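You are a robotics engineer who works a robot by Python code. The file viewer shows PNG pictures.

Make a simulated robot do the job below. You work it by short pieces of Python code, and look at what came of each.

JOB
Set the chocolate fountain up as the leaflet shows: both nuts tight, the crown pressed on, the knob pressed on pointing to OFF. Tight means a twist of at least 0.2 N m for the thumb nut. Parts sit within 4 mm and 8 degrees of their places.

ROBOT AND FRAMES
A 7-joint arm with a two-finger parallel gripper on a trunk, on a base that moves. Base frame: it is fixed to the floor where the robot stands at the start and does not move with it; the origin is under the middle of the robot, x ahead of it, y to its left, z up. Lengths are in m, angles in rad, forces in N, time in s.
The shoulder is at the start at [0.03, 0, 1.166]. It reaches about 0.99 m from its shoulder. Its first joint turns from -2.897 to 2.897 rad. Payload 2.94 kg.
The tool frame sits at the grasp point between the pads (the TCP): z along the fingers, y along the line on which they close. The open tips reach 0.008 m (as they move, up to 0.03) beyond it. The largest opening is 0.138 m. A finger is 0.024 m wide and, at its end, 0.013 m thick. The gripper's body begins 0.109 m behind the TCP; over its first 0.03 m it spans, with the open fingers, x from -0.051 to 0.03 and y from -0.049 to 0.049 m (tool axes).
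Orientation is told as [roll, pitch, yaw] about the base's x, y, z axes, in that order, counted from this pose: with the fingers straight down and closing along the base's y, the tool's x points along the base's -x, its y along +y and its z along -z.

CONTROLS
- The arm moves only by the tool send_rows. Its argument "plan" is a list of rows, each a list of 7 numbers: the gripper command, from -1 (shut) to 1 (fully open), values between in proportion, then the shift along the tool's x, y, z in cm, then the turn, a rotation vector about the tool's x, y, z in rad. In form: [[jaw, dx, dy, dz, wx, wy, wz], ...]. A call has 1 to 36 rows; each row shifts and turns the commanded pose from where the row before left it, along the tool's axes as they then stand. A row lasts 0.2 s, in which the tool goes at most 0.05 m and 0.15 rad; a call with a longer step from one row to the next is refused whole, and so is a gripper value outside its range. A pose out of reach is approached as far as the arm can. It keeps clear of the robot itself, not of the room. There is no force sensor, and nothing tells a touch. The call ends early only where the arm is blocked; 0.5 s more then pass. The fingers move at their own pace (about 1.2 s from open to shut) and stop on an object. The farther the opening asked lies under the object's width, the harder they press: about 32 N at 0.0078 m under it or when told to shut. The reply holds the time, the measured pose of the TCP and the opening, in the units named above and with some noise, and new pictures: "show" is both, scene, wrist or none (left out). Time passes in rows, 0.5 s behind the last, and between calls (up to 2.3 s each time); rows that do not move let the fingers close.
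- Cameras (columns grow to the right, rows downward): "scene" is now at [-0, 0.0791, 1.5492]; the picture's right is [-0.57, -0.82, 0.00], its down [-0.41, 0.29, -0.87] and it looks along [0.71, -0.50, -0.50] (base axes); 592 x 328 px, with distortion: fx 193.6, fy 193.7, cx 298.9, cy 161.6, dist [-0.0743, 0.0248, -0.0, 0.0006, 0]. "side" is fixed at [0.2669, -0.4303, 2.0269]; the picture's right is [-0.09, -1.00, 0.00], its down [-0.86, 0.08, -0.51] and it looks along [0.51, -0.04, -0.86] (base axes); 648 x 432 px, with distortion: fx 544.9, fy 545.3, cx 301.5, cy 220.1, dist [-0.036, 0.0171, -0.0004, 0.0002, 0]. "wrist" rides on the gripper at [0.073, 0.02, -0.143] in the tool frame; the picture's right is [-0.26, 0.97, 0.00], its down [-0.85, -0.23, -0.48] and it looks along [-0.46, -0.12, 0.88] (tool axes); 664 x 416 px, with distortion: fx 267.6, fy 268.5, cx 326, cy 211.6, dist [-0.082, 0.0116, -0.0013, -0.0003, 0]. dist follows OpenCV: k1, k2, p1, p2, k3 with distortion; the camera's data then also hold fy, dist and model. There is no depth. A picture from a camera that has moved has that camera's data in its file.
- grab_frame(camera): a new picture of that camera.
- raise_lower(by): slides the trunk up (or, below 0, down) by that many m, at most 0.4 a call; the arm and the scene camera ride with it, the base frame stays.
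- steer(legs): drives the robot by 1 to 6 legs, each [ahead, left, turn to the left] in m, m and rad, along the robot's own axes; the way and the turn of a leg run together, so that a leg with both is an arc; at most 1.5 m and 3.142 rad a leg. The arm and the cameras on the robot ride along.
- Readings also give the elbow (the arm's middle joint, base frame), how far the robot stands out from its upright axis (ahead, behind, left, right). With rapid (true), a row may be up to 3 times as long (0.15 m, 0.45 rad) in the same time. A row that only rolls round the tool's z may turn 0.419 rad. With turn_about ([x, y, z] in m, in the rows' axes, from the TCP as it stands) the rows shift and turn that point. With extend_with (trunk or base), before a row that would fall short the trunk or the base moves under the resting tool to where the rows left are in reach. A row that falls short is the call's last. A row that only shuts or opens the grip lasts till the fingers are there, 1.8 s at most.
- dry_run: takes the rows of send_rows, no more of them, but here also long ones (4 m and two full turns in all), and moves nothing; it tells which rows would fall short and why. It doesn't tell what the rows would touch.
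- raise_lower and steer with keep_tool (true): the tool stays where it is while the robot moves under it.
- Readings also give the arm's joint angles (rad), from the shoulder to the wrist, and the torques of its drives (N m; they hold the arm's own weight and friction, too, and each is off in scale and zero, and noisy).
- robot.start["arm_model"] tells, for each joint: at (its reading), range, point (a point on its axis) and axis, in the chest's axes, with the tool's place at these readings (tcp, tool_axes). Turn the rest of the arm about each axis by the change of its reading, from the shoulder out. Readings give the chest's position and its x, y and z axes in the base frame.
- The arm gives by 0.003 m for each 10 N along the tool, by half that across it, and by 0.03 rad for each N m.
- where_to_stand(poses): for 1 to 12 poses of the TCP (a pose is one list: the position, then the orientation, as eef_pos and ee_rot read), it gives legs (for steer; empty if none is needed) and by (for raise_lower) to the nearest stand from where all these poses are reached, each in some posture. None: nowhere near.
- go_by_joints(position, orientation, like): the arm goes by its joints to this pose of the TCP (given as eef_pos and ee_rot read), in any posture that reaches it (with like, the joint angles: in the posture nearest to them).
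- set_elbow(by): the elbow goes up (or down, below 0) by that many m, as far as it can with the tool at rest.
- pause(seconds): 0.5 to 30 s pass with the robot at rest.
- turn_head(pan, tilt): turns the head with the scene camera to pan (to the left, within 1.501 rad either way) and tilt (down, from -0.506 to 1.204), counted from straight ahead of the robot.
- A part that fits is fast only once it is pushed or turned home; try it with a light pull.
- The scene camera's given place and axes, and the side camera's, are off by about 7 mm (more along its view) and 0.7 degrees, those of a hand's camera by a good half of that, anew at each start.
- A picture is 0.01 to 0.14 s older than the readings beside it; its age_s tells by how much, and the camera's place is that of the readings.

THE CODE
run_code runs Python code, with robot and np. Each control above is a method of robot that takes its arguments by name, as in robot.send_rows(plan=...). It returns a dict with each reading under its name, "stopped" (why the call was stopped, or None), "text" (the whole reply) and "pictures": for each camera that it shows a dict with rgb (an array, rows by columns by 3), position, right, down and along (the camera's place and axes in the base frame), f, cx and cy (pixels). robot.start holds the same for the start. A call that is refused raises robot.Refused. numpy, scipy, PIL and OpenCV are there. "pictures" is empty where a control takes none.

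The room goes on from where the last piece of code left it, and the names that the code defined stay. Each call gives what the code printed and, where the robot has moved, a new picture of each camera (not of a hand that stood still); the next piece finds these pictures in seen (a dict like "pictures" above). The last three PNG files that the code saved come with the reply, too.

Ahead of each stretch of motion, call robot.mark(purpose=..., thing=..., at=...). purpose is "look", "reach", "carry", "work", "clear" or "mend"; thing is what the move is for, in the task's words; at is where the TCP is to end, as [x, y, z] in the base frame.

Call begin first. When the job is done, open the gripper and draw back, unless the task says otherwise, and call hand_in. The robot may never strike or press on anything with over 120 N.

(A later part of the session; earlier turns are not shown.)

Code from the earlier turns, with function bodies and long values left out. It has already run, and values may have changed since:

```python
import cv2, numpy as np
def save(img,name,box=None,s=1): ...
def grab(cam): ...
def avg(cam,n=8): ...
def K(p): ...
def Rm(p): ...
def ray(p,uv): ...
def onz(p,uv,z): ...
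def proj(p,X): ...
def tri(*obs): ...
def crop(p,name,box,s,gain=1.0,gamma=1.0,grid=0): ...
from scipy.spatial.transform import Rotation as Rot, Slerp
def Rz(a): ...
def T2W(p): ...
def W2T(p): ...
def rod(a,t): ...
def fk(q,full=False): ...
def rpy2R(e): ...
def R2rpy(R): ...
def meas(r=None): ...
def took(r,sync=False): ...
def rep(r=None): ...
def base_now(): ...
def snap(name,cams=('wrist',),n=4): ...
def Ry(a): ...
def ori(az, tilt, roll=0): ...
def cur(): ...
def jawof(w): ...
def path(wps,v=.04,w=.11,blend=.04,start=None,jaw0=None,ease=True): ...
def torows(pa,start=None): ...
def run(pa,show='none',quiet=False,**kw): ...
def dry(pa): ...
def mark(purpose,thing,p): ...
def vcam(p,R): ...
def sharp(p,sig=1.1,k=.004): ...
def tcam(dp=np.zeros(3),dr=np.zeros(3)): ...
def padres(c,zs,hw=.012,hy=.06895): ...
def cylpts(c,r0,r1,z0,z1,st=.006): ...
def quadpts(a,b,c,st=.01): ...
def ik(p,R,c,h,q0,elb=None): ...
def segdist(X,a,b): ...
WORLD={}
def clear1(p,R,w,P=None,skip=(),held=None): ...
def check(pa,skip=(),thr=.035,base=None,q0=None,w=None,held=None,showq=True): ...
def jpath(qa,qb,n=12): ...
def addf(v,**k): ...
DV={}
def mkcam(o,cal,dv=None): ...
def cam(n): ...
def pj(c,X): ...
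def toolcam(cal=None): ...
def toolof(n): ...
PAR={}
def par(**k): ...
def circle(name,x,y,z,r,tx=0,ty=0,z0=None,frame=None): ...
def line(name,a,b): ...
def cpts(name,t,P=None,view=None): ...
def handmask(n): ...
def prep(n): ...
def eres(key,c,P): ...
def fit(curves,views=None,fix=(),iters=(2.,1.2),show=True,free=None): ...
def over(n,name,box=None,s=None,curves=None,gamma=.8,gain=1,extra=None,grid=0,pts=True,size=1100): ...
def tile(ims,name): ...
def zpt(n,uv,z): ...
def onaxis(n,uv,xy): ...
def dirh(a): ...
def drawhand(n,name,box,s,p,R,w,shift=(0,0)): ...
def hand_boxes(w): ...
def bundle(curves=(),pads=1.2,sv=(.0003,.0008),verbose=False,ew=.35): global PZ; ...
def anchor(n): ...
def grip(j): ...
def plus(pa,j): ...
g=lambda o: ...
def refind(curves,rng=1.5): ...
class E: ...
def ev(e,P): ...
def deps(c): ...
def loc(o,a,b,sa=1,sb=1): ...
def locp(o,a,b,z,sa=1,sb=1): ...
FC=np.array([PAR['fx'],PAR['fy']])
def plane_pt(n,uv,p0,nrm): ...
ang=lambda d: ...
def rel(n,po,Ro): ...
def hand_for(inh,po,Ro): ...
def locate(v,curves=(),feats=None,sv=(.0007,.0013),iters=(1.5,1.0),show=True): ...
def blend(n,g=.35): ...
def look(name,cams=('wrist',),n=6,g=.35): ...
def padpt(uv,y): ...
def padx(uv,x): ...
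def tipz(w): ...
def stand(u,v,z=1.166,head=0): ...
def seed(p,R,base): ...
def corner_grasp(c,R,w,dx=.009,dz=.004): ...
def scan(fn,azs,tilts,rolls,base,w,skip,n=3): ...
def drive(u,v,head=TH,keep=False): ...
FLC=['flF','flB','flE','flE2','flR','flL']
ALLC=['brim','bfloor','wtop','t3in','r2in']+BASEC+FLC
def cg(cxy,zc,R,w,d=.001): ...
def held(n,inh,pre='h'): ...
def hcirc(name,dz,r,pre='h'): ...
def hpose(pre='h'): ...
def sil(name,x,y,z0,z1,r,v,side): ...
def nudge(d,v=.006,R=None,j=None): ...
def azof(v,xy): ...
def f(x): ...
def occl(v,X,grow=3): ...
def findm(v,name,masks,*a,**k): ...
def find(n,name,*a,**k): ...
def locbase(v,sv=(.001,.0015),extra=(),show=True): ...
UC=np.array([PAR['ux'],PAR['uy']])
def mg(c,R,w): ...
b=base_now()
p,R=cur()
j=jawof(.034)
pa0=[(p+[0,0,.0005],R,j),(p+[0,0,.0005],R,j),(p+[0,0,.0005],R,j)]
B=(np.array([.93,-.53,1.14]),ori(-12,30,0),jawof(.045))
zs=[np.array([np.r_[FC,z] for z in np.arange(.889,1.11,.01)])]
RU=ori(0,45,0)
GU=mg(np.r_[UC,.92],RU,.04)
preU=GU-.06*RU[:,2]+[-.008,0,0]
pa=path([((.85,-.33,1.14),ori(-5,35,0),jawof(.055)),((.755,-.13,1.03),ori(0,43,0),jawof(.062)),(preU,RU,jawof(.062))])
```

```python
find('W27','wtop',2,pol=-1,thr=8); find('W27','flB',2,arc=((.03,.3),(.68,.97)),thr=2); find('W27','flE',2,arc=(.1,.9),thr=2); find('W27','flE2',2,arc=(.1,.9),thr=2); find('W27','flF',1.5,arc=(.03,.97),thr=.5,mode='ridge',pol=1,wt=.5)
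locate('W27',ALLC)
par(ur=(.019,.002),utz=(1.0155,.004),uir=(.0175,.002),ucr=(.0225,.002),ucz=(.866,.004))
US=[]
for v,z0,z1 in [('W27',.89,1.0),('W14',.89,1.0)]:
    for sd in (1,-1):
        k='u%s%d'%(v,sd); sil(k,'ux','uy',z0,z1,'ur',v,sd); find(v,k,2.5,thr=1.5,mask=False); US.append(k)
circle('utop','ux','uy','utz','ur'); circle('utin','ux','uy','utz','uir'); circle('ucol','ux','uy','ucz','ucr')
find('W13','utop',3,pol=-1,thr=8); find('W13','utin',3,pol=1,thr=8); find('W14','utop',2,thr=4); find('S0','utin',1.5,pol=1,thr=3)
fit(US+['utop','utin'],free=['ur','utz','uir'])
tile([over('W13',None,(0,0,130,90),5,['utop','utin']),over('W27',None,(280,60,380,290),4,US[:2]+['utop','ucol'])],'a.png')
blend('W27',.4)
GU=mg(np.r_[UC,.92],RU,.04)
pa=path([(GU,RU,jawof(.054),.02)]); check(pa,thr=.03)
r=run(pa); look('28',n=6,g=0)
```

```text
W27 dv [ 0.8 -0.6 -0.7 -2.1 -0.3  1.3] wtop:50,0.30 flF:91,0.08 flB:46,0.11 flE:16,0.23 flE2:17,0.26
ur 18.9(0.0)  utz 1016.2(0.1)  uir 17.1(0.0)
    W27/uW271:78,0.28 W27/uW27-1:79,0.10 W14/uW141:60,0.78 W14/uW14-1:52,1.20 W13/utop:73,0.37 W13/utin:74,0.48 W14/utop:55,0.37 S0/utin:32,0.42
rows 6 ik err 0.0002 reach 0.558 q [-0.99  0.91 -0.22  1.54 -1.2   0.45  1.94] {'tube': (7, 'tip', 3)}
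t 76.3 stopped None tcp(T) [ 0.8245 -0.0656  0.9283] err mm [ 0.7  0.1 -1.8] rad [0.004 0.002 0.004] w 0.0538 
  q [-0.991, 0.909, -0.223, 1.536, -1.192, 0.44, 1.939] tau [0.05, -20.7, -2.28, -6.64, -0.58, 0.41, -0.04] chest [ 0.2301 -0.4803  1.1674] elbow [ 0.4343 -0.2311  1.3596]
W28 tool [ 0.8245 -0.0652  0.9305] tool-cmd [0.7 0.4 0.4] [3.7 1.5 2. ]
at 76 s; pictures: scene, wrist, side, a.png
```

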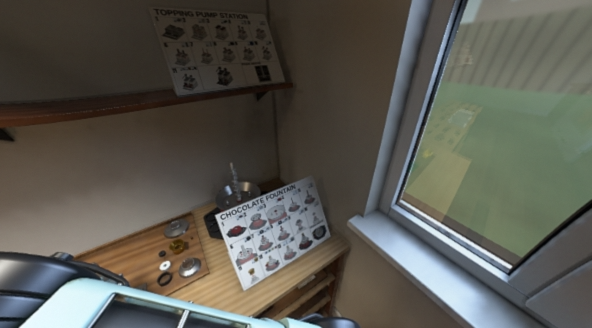

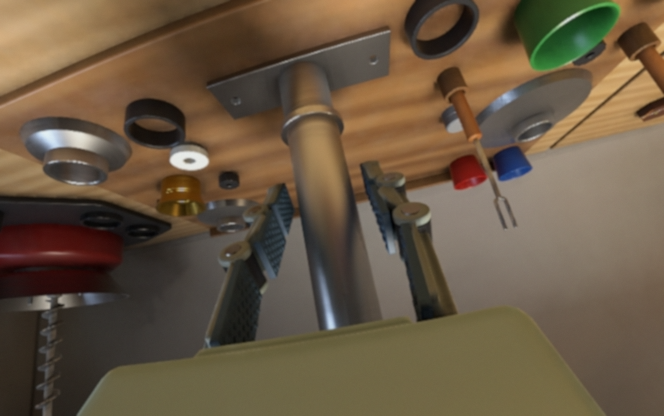

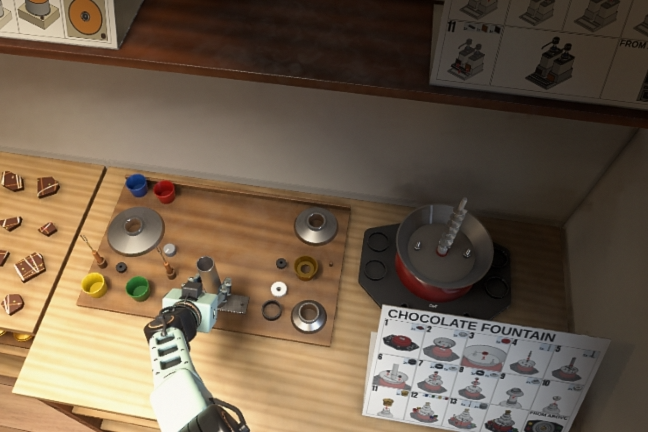

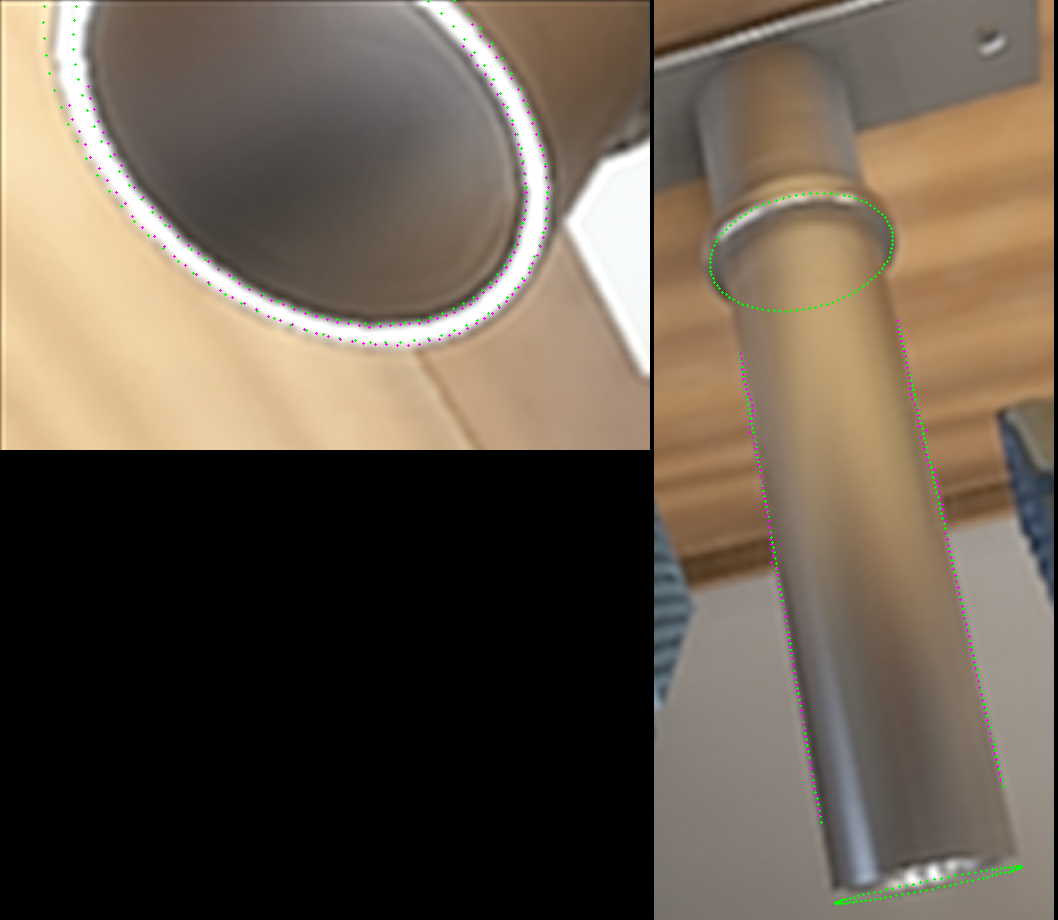

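```python
def flfind(v,pre=''):
    find(v,pre+'flB',2,arc=((.03,.28),(.7,.97)),thr=1.5); find(v,pre+'flE',2,arc=(.1,.9),thr=1.5); find(v,pre+'flE2',2,arc=(.1,.9),thr=1.5); find(v,pre+'flF',1.5,arc=(.03,.97),thr=.3,mode='ridge',pol=1,wt=.7)
find('W28','wtop',2,pol=-1,thr=8); flfind('W28')
for sd in (1,-1): k='uW28%d'%sd; sil(k,'ux','uy',.885,.97,'ur','W28',sd); find('W28',k,2.5,thr=1.5,mask=False)
locate('W28',ALLC+['uW281','uW28-1'])
IU=rel('W28',np.r_[UC,PAR['ufz']],Rz(PAR['ua'])); print(IU[0])
r=run(grip(-1)); look('29',n=6,g=0); DV['W29']=DV['W28'].copy()
flfind('W29')
for k in ['flF','flB','flE','flE2']: print(k,[np.median(eres((v,k),cam(v),PAR)).round(2) for v in('W28','W29')])
p,R=cur(); HU=(WORLD.pop('tube')-p)@R
SC2=np.array([1.0106,-.5756]); ROU=Rz(-.013)
H=hand_for(IU,np.r_[SC2,1.128],ROU); print(H[0])
pa=path([(p+[0,0,.03],R,None,.02),(p+[.02,-.02,.15],R,None),((.90,-.30,H[0][2]+.005),H[1],None),(H[0]+[-.02,.06,.008],H[1],None),(*H,None,.025)]); check(pa,thr=.05,held=HU,w=.038,skip=('tray','table')); print(dry(pa))
```

```text
W28 dv [-1.  -0.2 -2.  -2.3  0.4  1.2] wtop:62,0.35 flF:120,0.08 flB:55,0.07 flE:22,0.26 flE2:23,0.25 uW281:82,0.14 uW28-1:82,0.18
[ 0.0721 -0.0005  0.087 ]
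t 77.4 stopped None tcp(T) [ 0.8244 -0.0655  0.9284] err mm [ 0.6  0.2 -1.7] rad [0.004 0.002 0.005] w 0.0378 
  q [-0.991, 0.909, -0.223, 1.538, -1.194, 0.438, 1.941] tau [0.54, -20.6, -2.07, -7.05, -0.51, 0.41, -0.08] chest [ 0.2301 -0.4803  1.1674] elbow [ 0.4343 -0.2315  1.3623]
W29 tool [ 0.8243 -0.0652  0.9306] tool-cmd [0.5 0.5 0.5] [4.  1.2 2.5]
flF [np.float64(-0.06), np.float64(-0.21)]
flB [np.float64(-0.05), np.float64(-0.12)]
flE [np.float64(-0.26), np.float64(-0.12)]
flE2 [np.float64(0.25), np.float64(0.5)]
[ 1.0002 -0.5752  1.2405]
rows 22 ik err 0.0001 reach 0.616 q [ 0.37  0.53  0.32  1.25 -0.09  0.61 -0.09] {'ring1': (11, 'held', 0), 'auger': (14, 'held', 20), 'ring2': (37, 'held', 0), 'shelf': (40, 'body', 21)}
every row is in reach
at 77 s; pictures: scene, wrist, side
```

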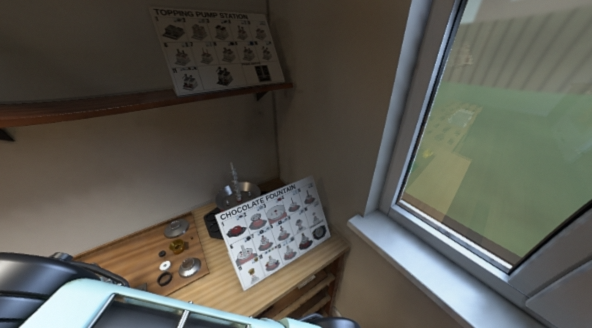

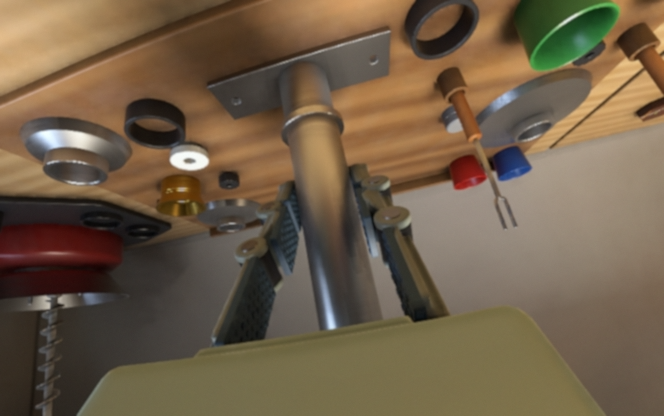

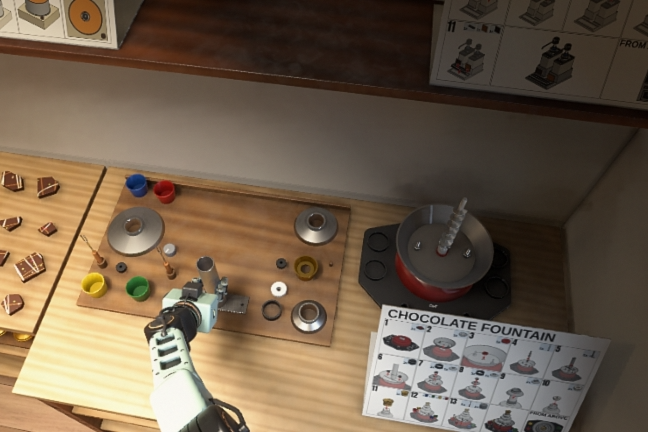

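```python
pa=path([(p+[0,0,.05],R,None,.025),(p+[.015,-.015,.17],R,None),((.90,-.30,H[0][2]+.005),H[1],None),(H[0]+[-.02,.06,.008],H[1],None),(*H,None,.025)])
mark('carry','tube',H[0]-[0,0,.233])
r=run(pa)
look('30',('wrist','side'),n=10,g=0)
def rb(o,l):
    dd=tuple(o+s for s in ('x','y','z','tx','ty','a'))+tuple(l)
    def g(P): return np.array([P[o+'x'],P[o+'y'],P[o+'z']])+Rot.from_rotvec([P[o+'tx'],P[o+'ty'],0]).as_matrix()@Rz(P[o+'a'])@[ev(e,P) for e in l]
    return tuple(E(lambda P,i=i:g(P)[i],*dd) for i in range(3))
def heldrb(n,inh,o='h'):
    c,tl=held(n,inh,o); Ro=toolof(n)[1]@inh[1]; par(**{o+'a':(np.arctan2(Ro[1,0],Ro[0,0]),.02)}); return c,tl,PAR[o+'a']
print(heldrb('W30',IU))
A_,B_=PAR['ufa'],PAR['ufb']
for nme,a,b in [('hflF',(-1,-1),(-1,1)),('hflB',(1,-1),(1,1)),('hflE',(-1,-1),(1,-1)),('hflE2',(-1,1),(1,1))]: line(nme,rb('h',(a[0]*A_,a[1]*B_,0)),rb('h',(b[0]*A_,b[1]*B_,0)))
for nm,sg in (('hflL',1),('hflR',-1)): x,y,z=rb('h',(0,sg*.0581,0)); circle(nm,x,y,z,.004)
HFL=['hflF','hflB','hflE','hflE2','hflL','hflR']
zs=[np.array([np.r_[FC,z] for z in np.arange(.889,1.11,.01)])]
over('W30','a.png',(190,0,420,200),7,HFL+['a2top'],gamma=.6,gain=1.3,extra=zs,grid=10)
over('S30','b.png',(400,130,520,290),7,HFL+['a2top'],gamma=.6,gain=1.3,extra=zs)
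```

```text
t 82.3 stopped None tcp(T) [ 1.0028 -0.5755  1.2389] err mm [ 2.6 -0.4 -1.6] rad [ 0.001 -0.     0.   ] w 0.0378 
  q [0.37, 0.536, 0.323, 1.236, -0.098, 0.611, -0.093] tau [-0.04, -20.49, 2.03, -10.64, 0.02, -1.86, -0.02] chest [ 0.2303 -0.4803  1.167 ] elbow [ 0.4626 -0.546   1.459 ]
W30 tool [ 1.0022 -0.5753  1.2382] tool-cmd [ 2.  -0.1 -2.3] [ 3.  -2.1  0.1]
(array([ 1.0128, -0.5754,  1.1257]), array([ 0.003 , -0.0021,  0.    ]), -0.01292504046300818)
at 82 s; pictures: scene, wrist, side, a.png, b.png
```

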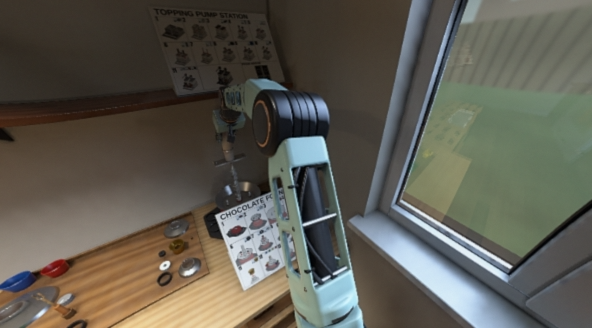

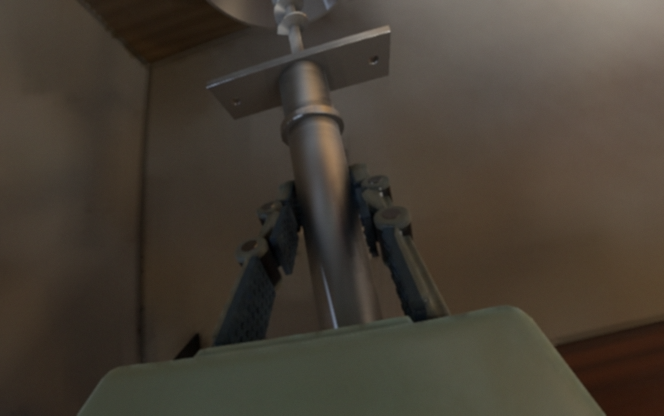

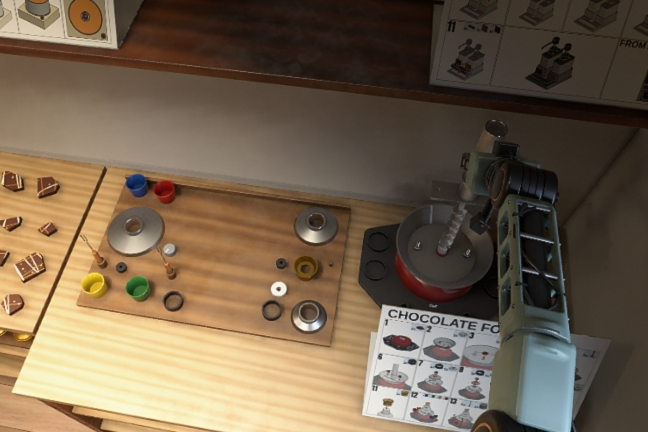

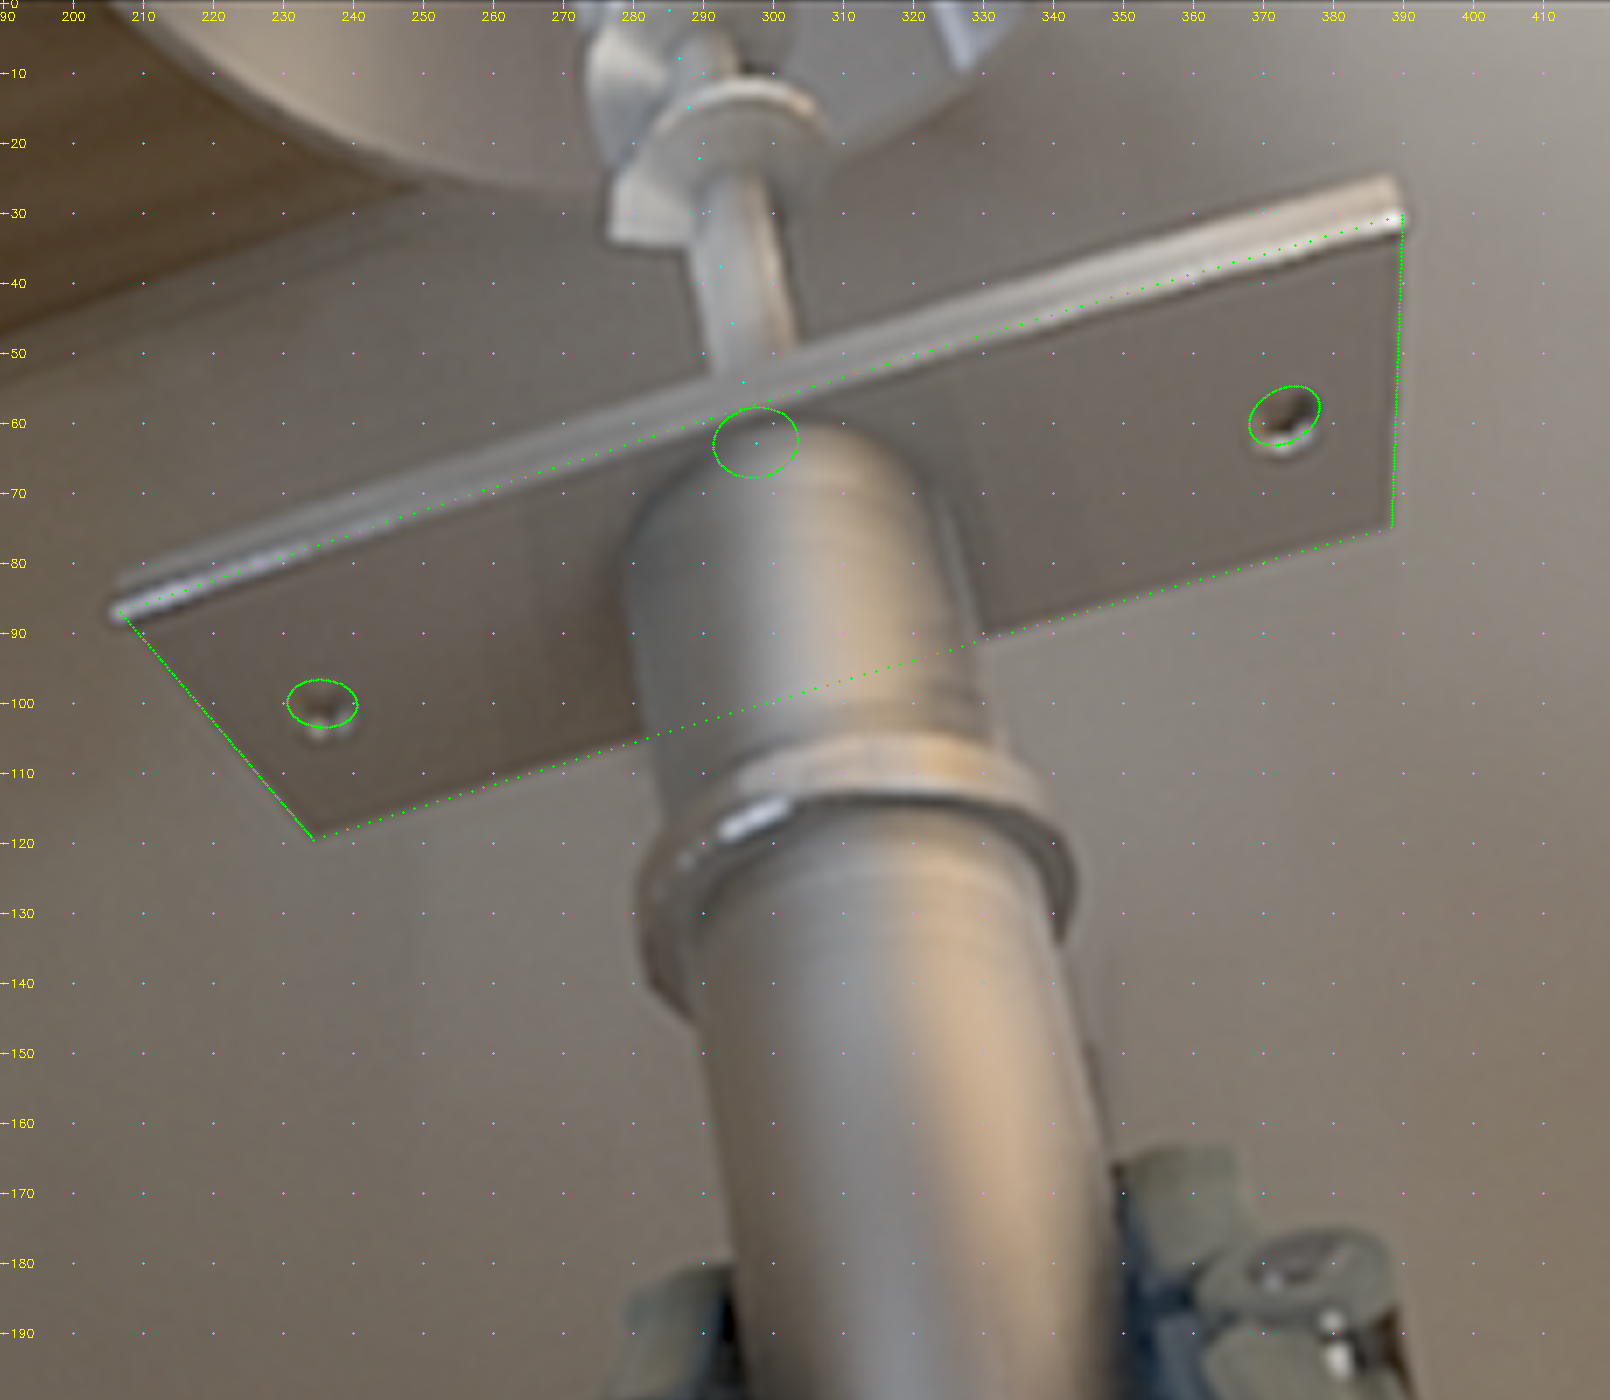

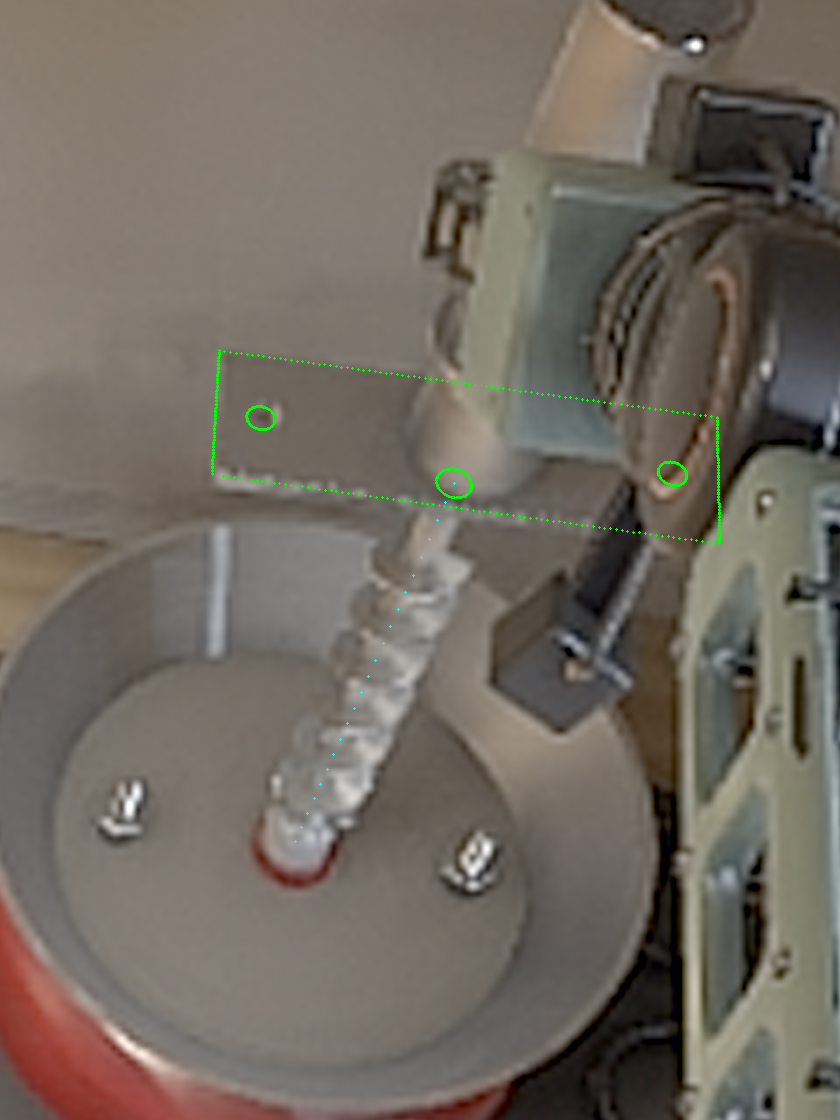

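```python
par(a2x=1.011,a2y=-.5755)
for sd in (1,-1): k='b%d'%sd; sil(k,'a2x','a2y',1.08,1.094,.005,'W30',sd); find('W30',k,3,thr=1.5,mask=False)
fit(['b1','b-1'],free=['a2y'])
p,R=cur(); d=np.array([-.0015,.001,0])
r=run(path([(p+d+[0,0,-.008],R,None,.01),(p+d+[0,0,-.040],R,None,.012)]))
look('31',('wrist','side'),n=10,g=0)
print(heldrb('W31',IU))
over('W31','a.png',(190,0,420,130),7,HFL+['Brim','Bfloor'],gamma=.6,gain=1.3,extra=zs,grid=10)
over('S31','b.png',(400,150,520,290),7,HFL,gamma=.6,gain=1.3,extra=zs)
```

```text
a2y -574.2(0.2)
    W30/b1:8,0.32 W30/b-1:8,0.27
t 83.6 stopped None tcp(T) [ 1.0021 -0.5736  1.1996] err mm [ 3.4  0.6 -0.9] rad [ 0.001 -0.004  0.002] w 0.0378 
  q [0.37, 0.546, 0.314, 1.332, -0.099, 0.504, -0.091] tau [0.06, -19.69, 2.08, -10.51, -0.02, -1.82, -0.02] chest [ 0.2304 -0.4803  1.167 ] elbow [ 0.4629 -0.5484  1.4543]
W31 tool [ 1.0013 -0.574   1.1995] tool-cmd [ 2.6  0.2 -1. ] [-0.3 -3.   0.1]
(array([ 1.0121, -0.5745,  1.087 ]), array([-0.0003, -0.003 ,  0.    ]), -0.012942346515607122)
at 84 s; pictures: scene, wrist, side, a.png, b.png
```

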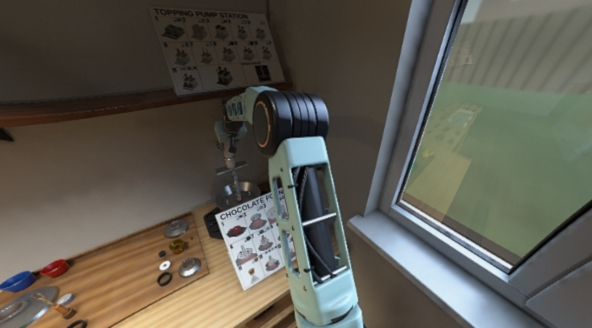

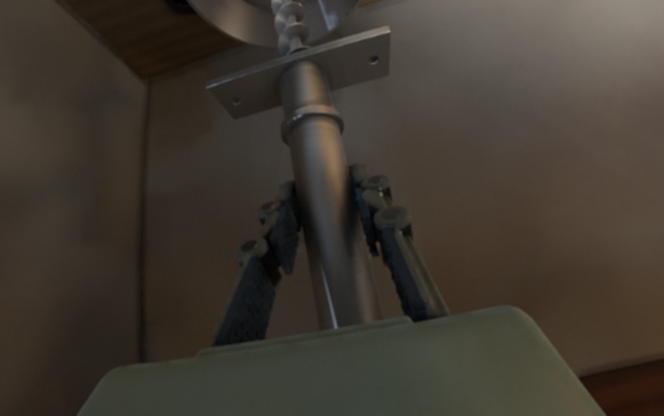

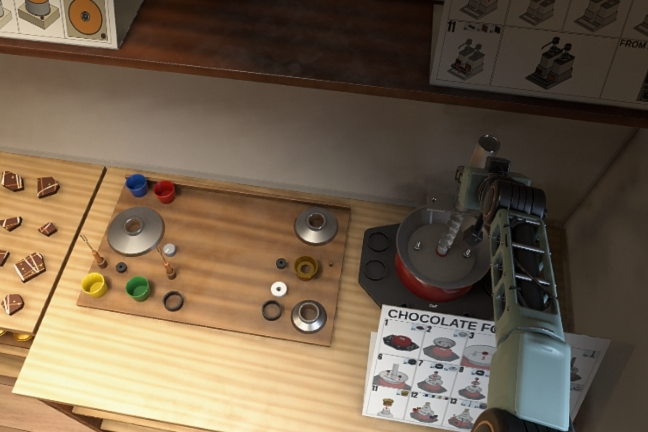

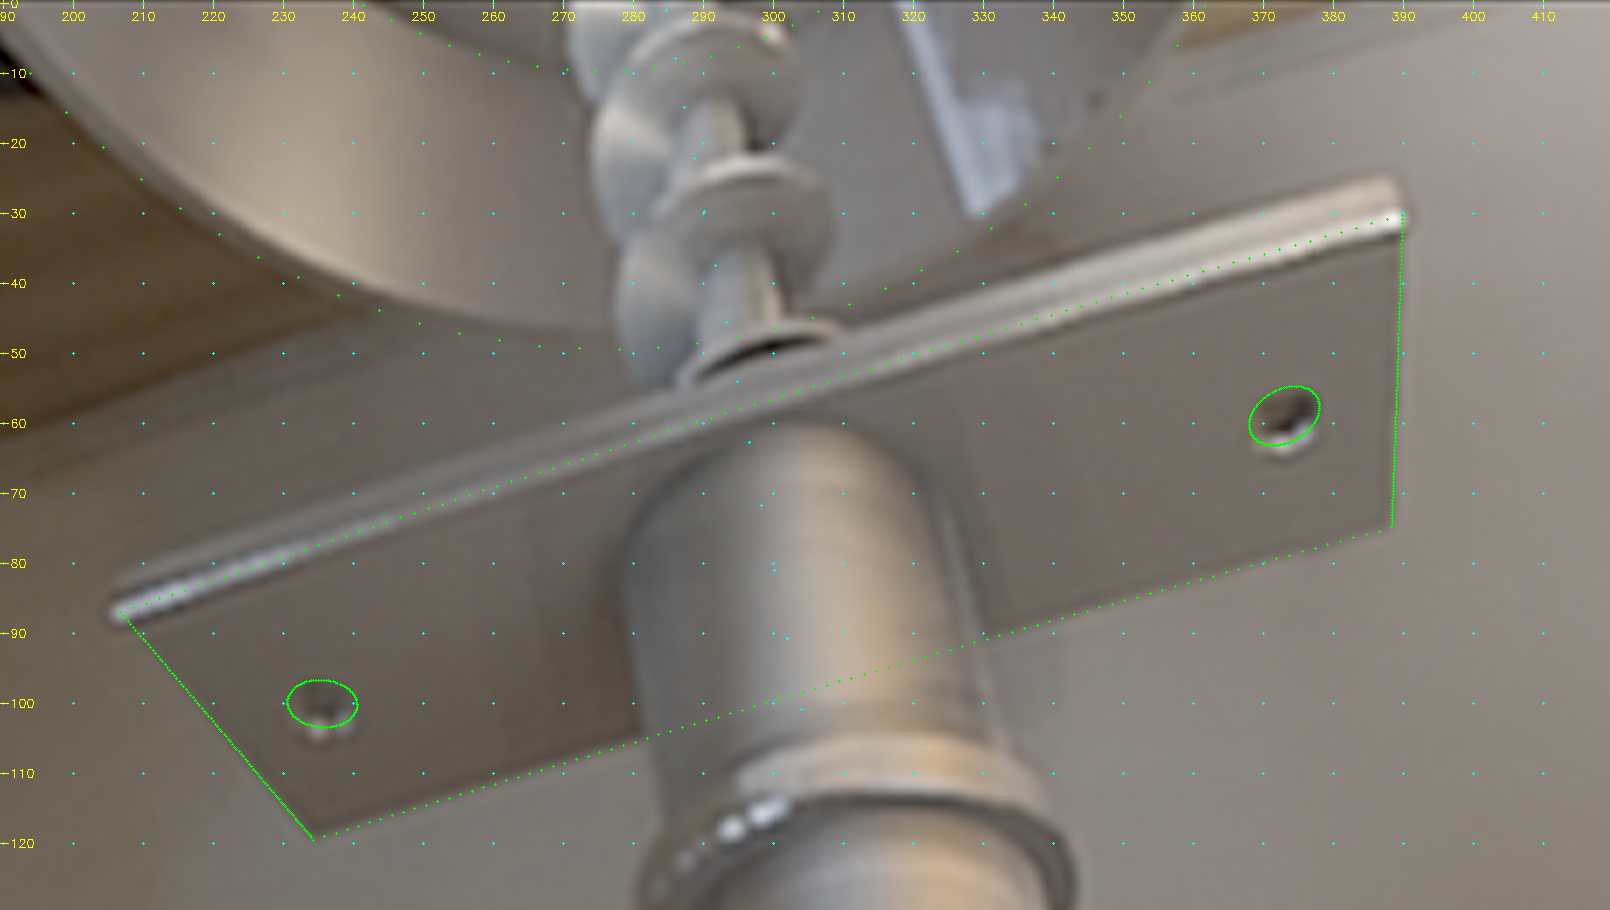

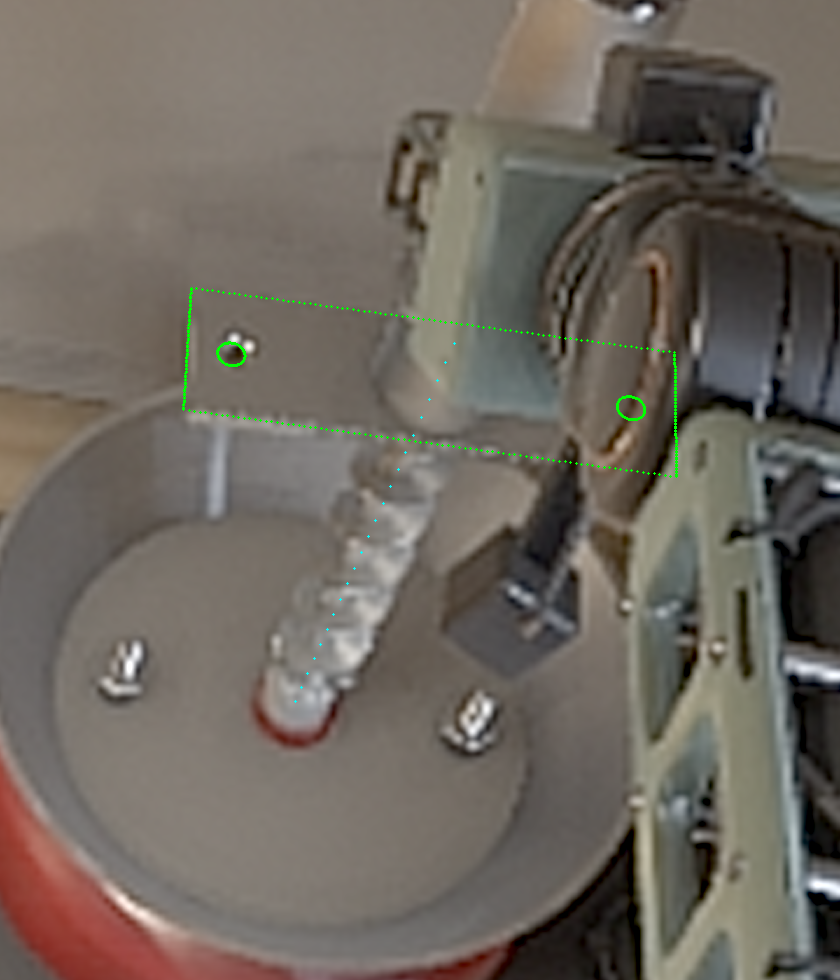

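```python
p,R=cur(); d=np.array([-.0008,.0002,0])
r=run(path([(p+d+[0,0,-.005],R,None,.005),(p+d+[0,0,-.04],R,None,.007)]))
look('32',n=6,g=0); print(heldrb('W32',IU))
over('W32','a.png',(190,0,420,130),7,HFL+['Brim','Bfloor'],gamma=.6,gain=1.3,extra=zs,grid=10)
```

```text
t 85.6 stopped None tcp(T) [ 1.0005 -0.5745  1.1589] err mm [ 2.6 -0.5 -1.6] rad [ 0.002 -0.003  0.004] w 0.0378 
  q [0.367, 0.572, 0.302, 1.408, -0.105, 0.401, -0.089] tau [0.2, -20.59, 2.23, -10.74, 0.06, -1.72, -0.07] chest [ 0.2304 -0.4803  1.167 ] elbow [ 0.4705 -0.5507  1.4499]
W32 tool [ 0.9991 -0.5731  1.1599] tool-cmd [ 1.2  0.9 -0.6] [-0.1 -4.   0.5]
(array([ 1.01  , -0.5735,  1.0474]), array([-0.0001, -0.004 ,  0.    ]), -0.012506978931403926)
at 86 s; pictures: scene, wrist, side, a.png
```

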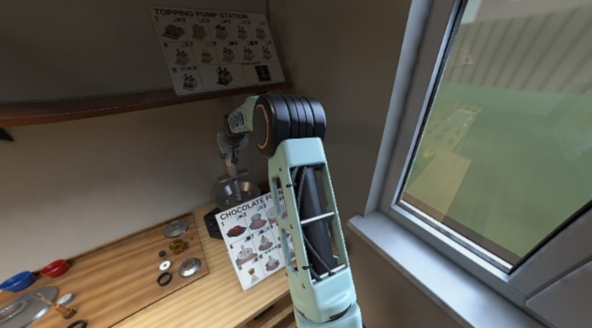

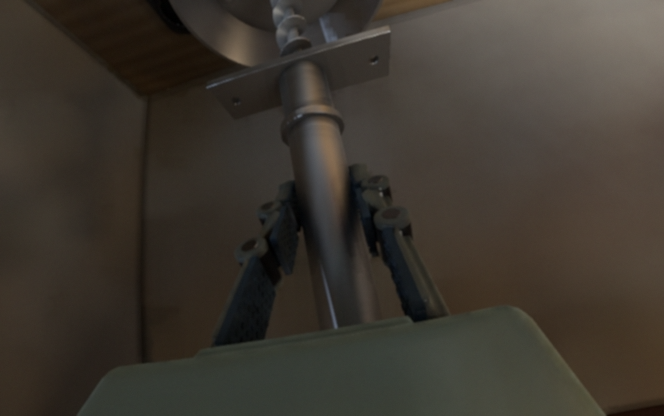

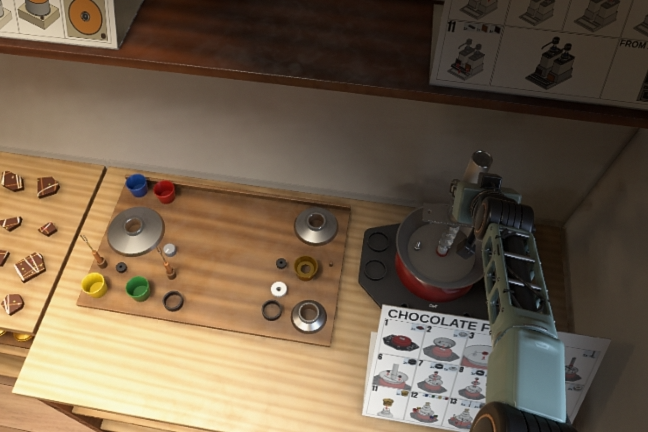

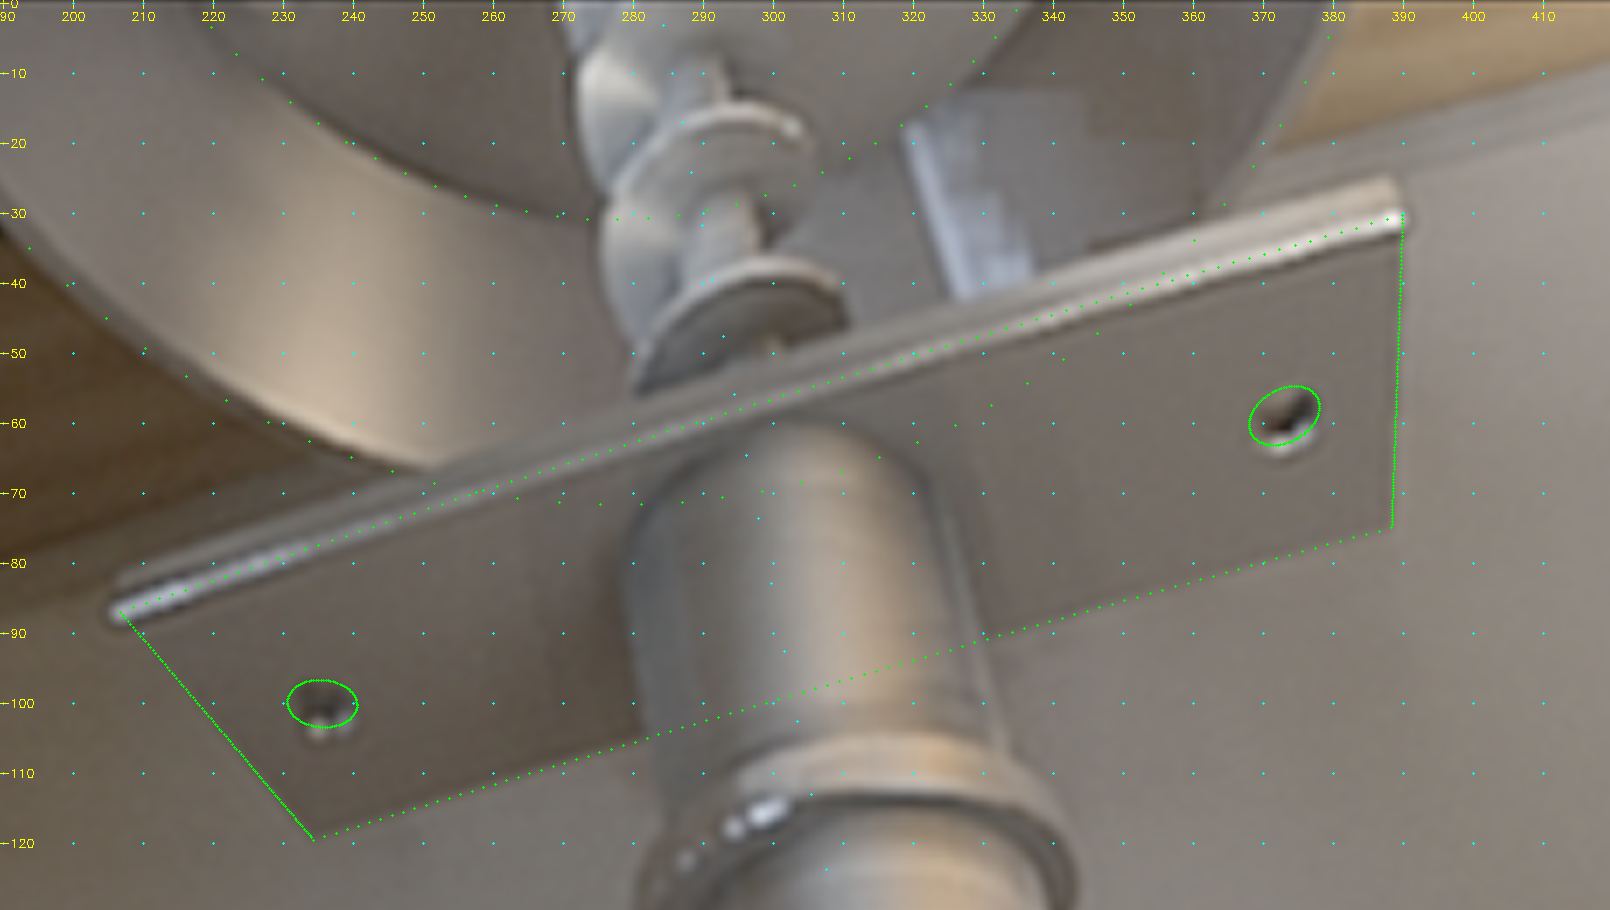

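```python
p,R=cur(); R2=Ry(.003)@R
r=run(path([(p+[.0007,-.0006,-.101],R2,None,.014)]))
look('33',('wrist','side'),n=12,g=0); print(heldrb('W33',IU))
over('W33','a.png',(190,0,420,130),7,HFL+['Brim','Bfloor','post1L','post1R','stopL','stopR'],gamma=.6,gain=1.3,extra=zs,grid=10)
over('S33','b.png',(400,200,500,290),9,HFL+['stopL','stopR'],gamma=.6,gain=1.3)
```

```text
t 88.0 stopped None tcp(T) [ 1.0019 -0.5754  1.0586] err mm [ 3.3 -0.8 -0.9] rad [0.005 0.002 0.001] w 0.0378 
  q [0.349, 0.693, 0.267, 1.504, -0.12, 0.192, -0.091] tau [0.14, -21.84, 2.2, -9.49, 0.06, -1.84, -0.06] chest [ 0.2303 -0.4803  1.167 ] elbow [ 0.5011 -0.5572  1.4197]
W33 tool [ 1.0011 -0.5743  1.0588] tool-cmd [ 2.4  0.3 -0.7] [4.1 2.8 0.6]
(array([ 1.0108, -0.5743,  0.9462]), array([ 0.0041,  0.0058, -0.    ]), -0.012409008633168534)
at 88 s; pictures: scene, wrist, side, a.png, b.png
```

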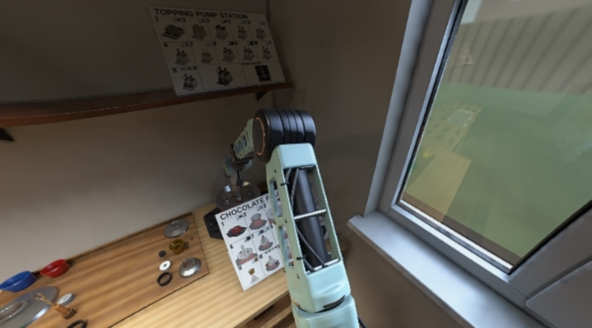

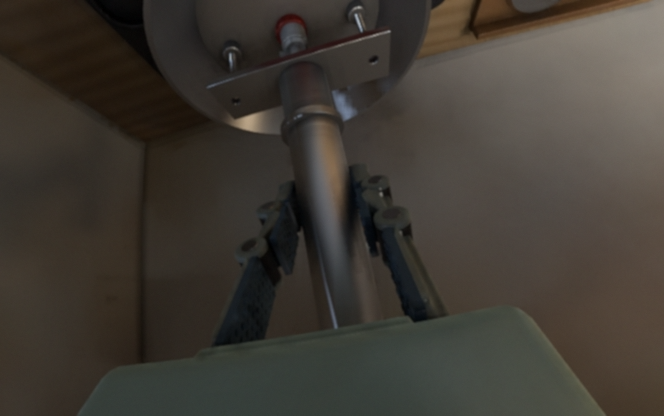

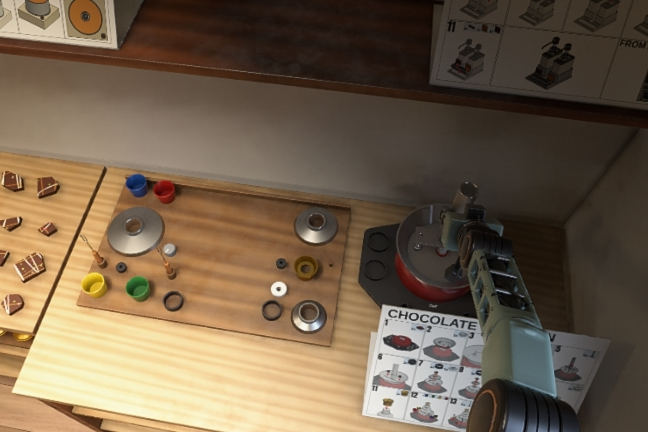

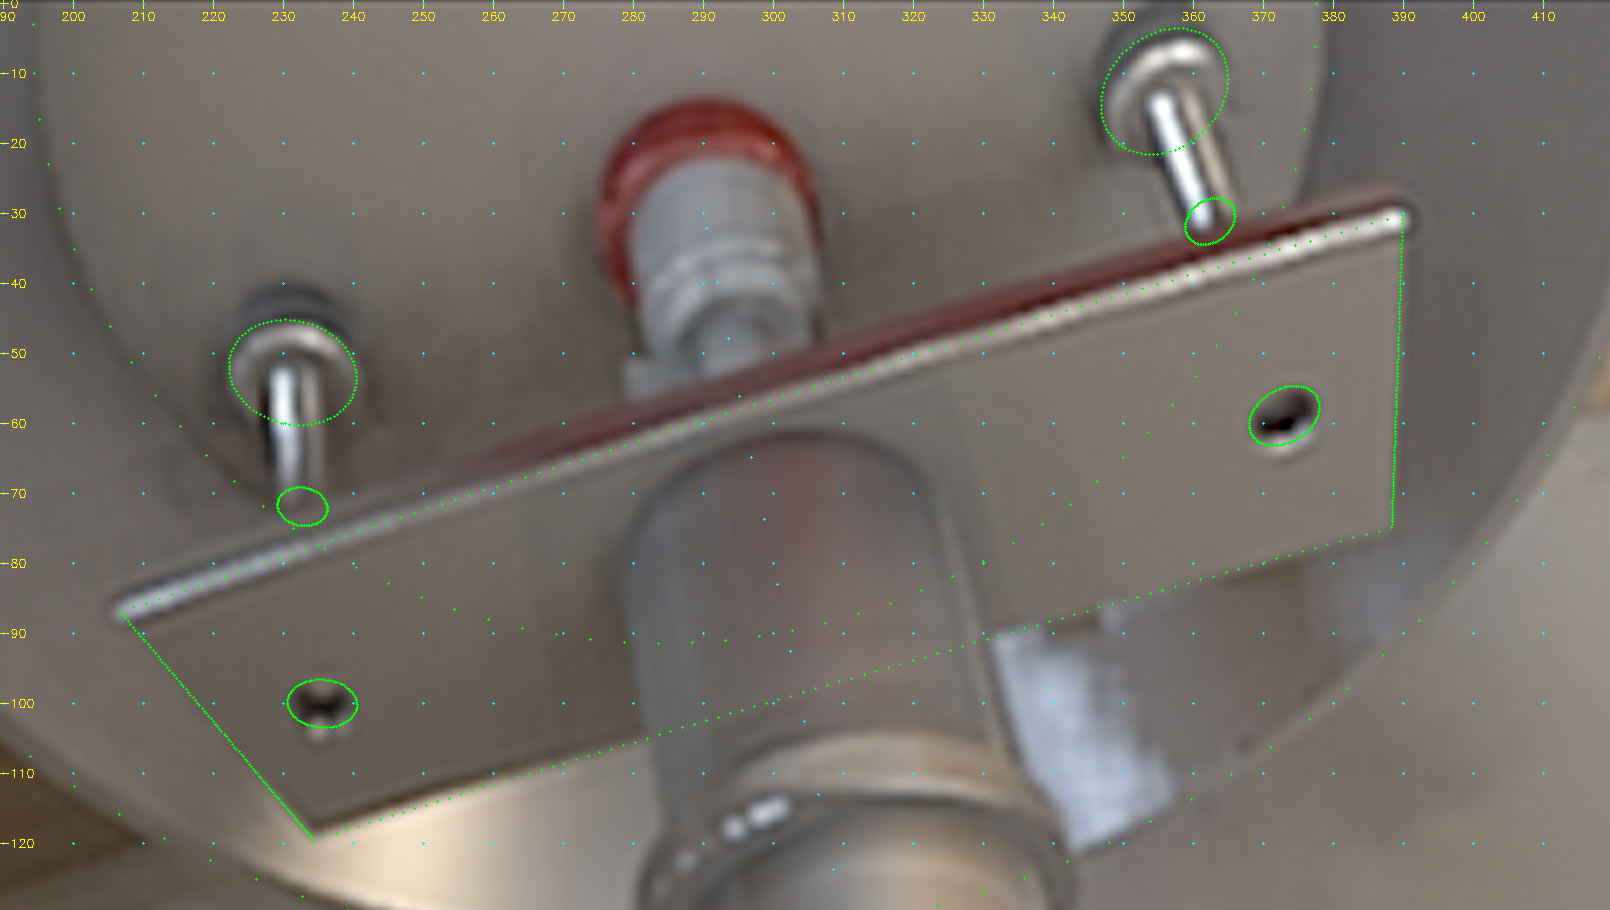

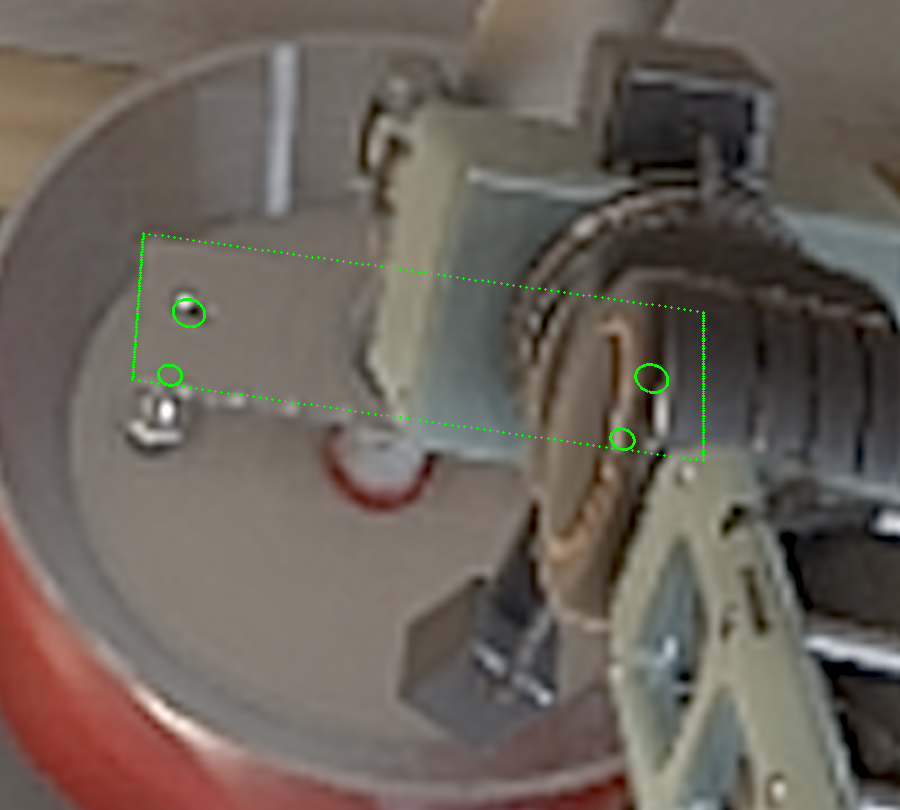

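```python
p,R=cur(); R2=Rot.from_rotvec([-.002,-.003,-.001]).as_matrix()@R; d=np.array([-.0007,-.0006,0])
r=run(path([(p+d+[0,0,-.022],R2,None,.011),(p+d+[0,0,-.034],R2,None,.004)]))
look('34',n=8,g=0); print(heldrb('W34',IU))
over('W34','a.png',(190,0,420,130),7,HFL+['post1L','post1R','stopL','stopR'],gamma=.6,gain=1.3,grid=10)
```

```text
t 89.7 stopped None tcp(T) [ 1.0011 -0.5742  1.0245] err mm [ 3.2  0.9 -1. ] rad [ 0.003 -0.002  0.003] w 0.0378 
  q [0.333, 0.74, 0.244, 1.534, -0.127, 0.108, -0.091] tau [0.45, -21.74, 2.33, -9.64, 0.01, -1.71, -0.08] chest [ 0.2305 -0.4803  1.167 ] elbow [ 0.5172 -0.5609  1.4102]
W34 tool [ 1.0009 -0.574   1.0241] tool-cmd [ 3.   1.2 -1.4] [ 1.5 -1.2  1.7]
(array([ 1.0114, -0.5745,  0.9116]), array([-0.0005, -0.0012,  0.    ]), -0.01225938117554265)
at 90 s; pictures: scene, wrist, side, a.png
```

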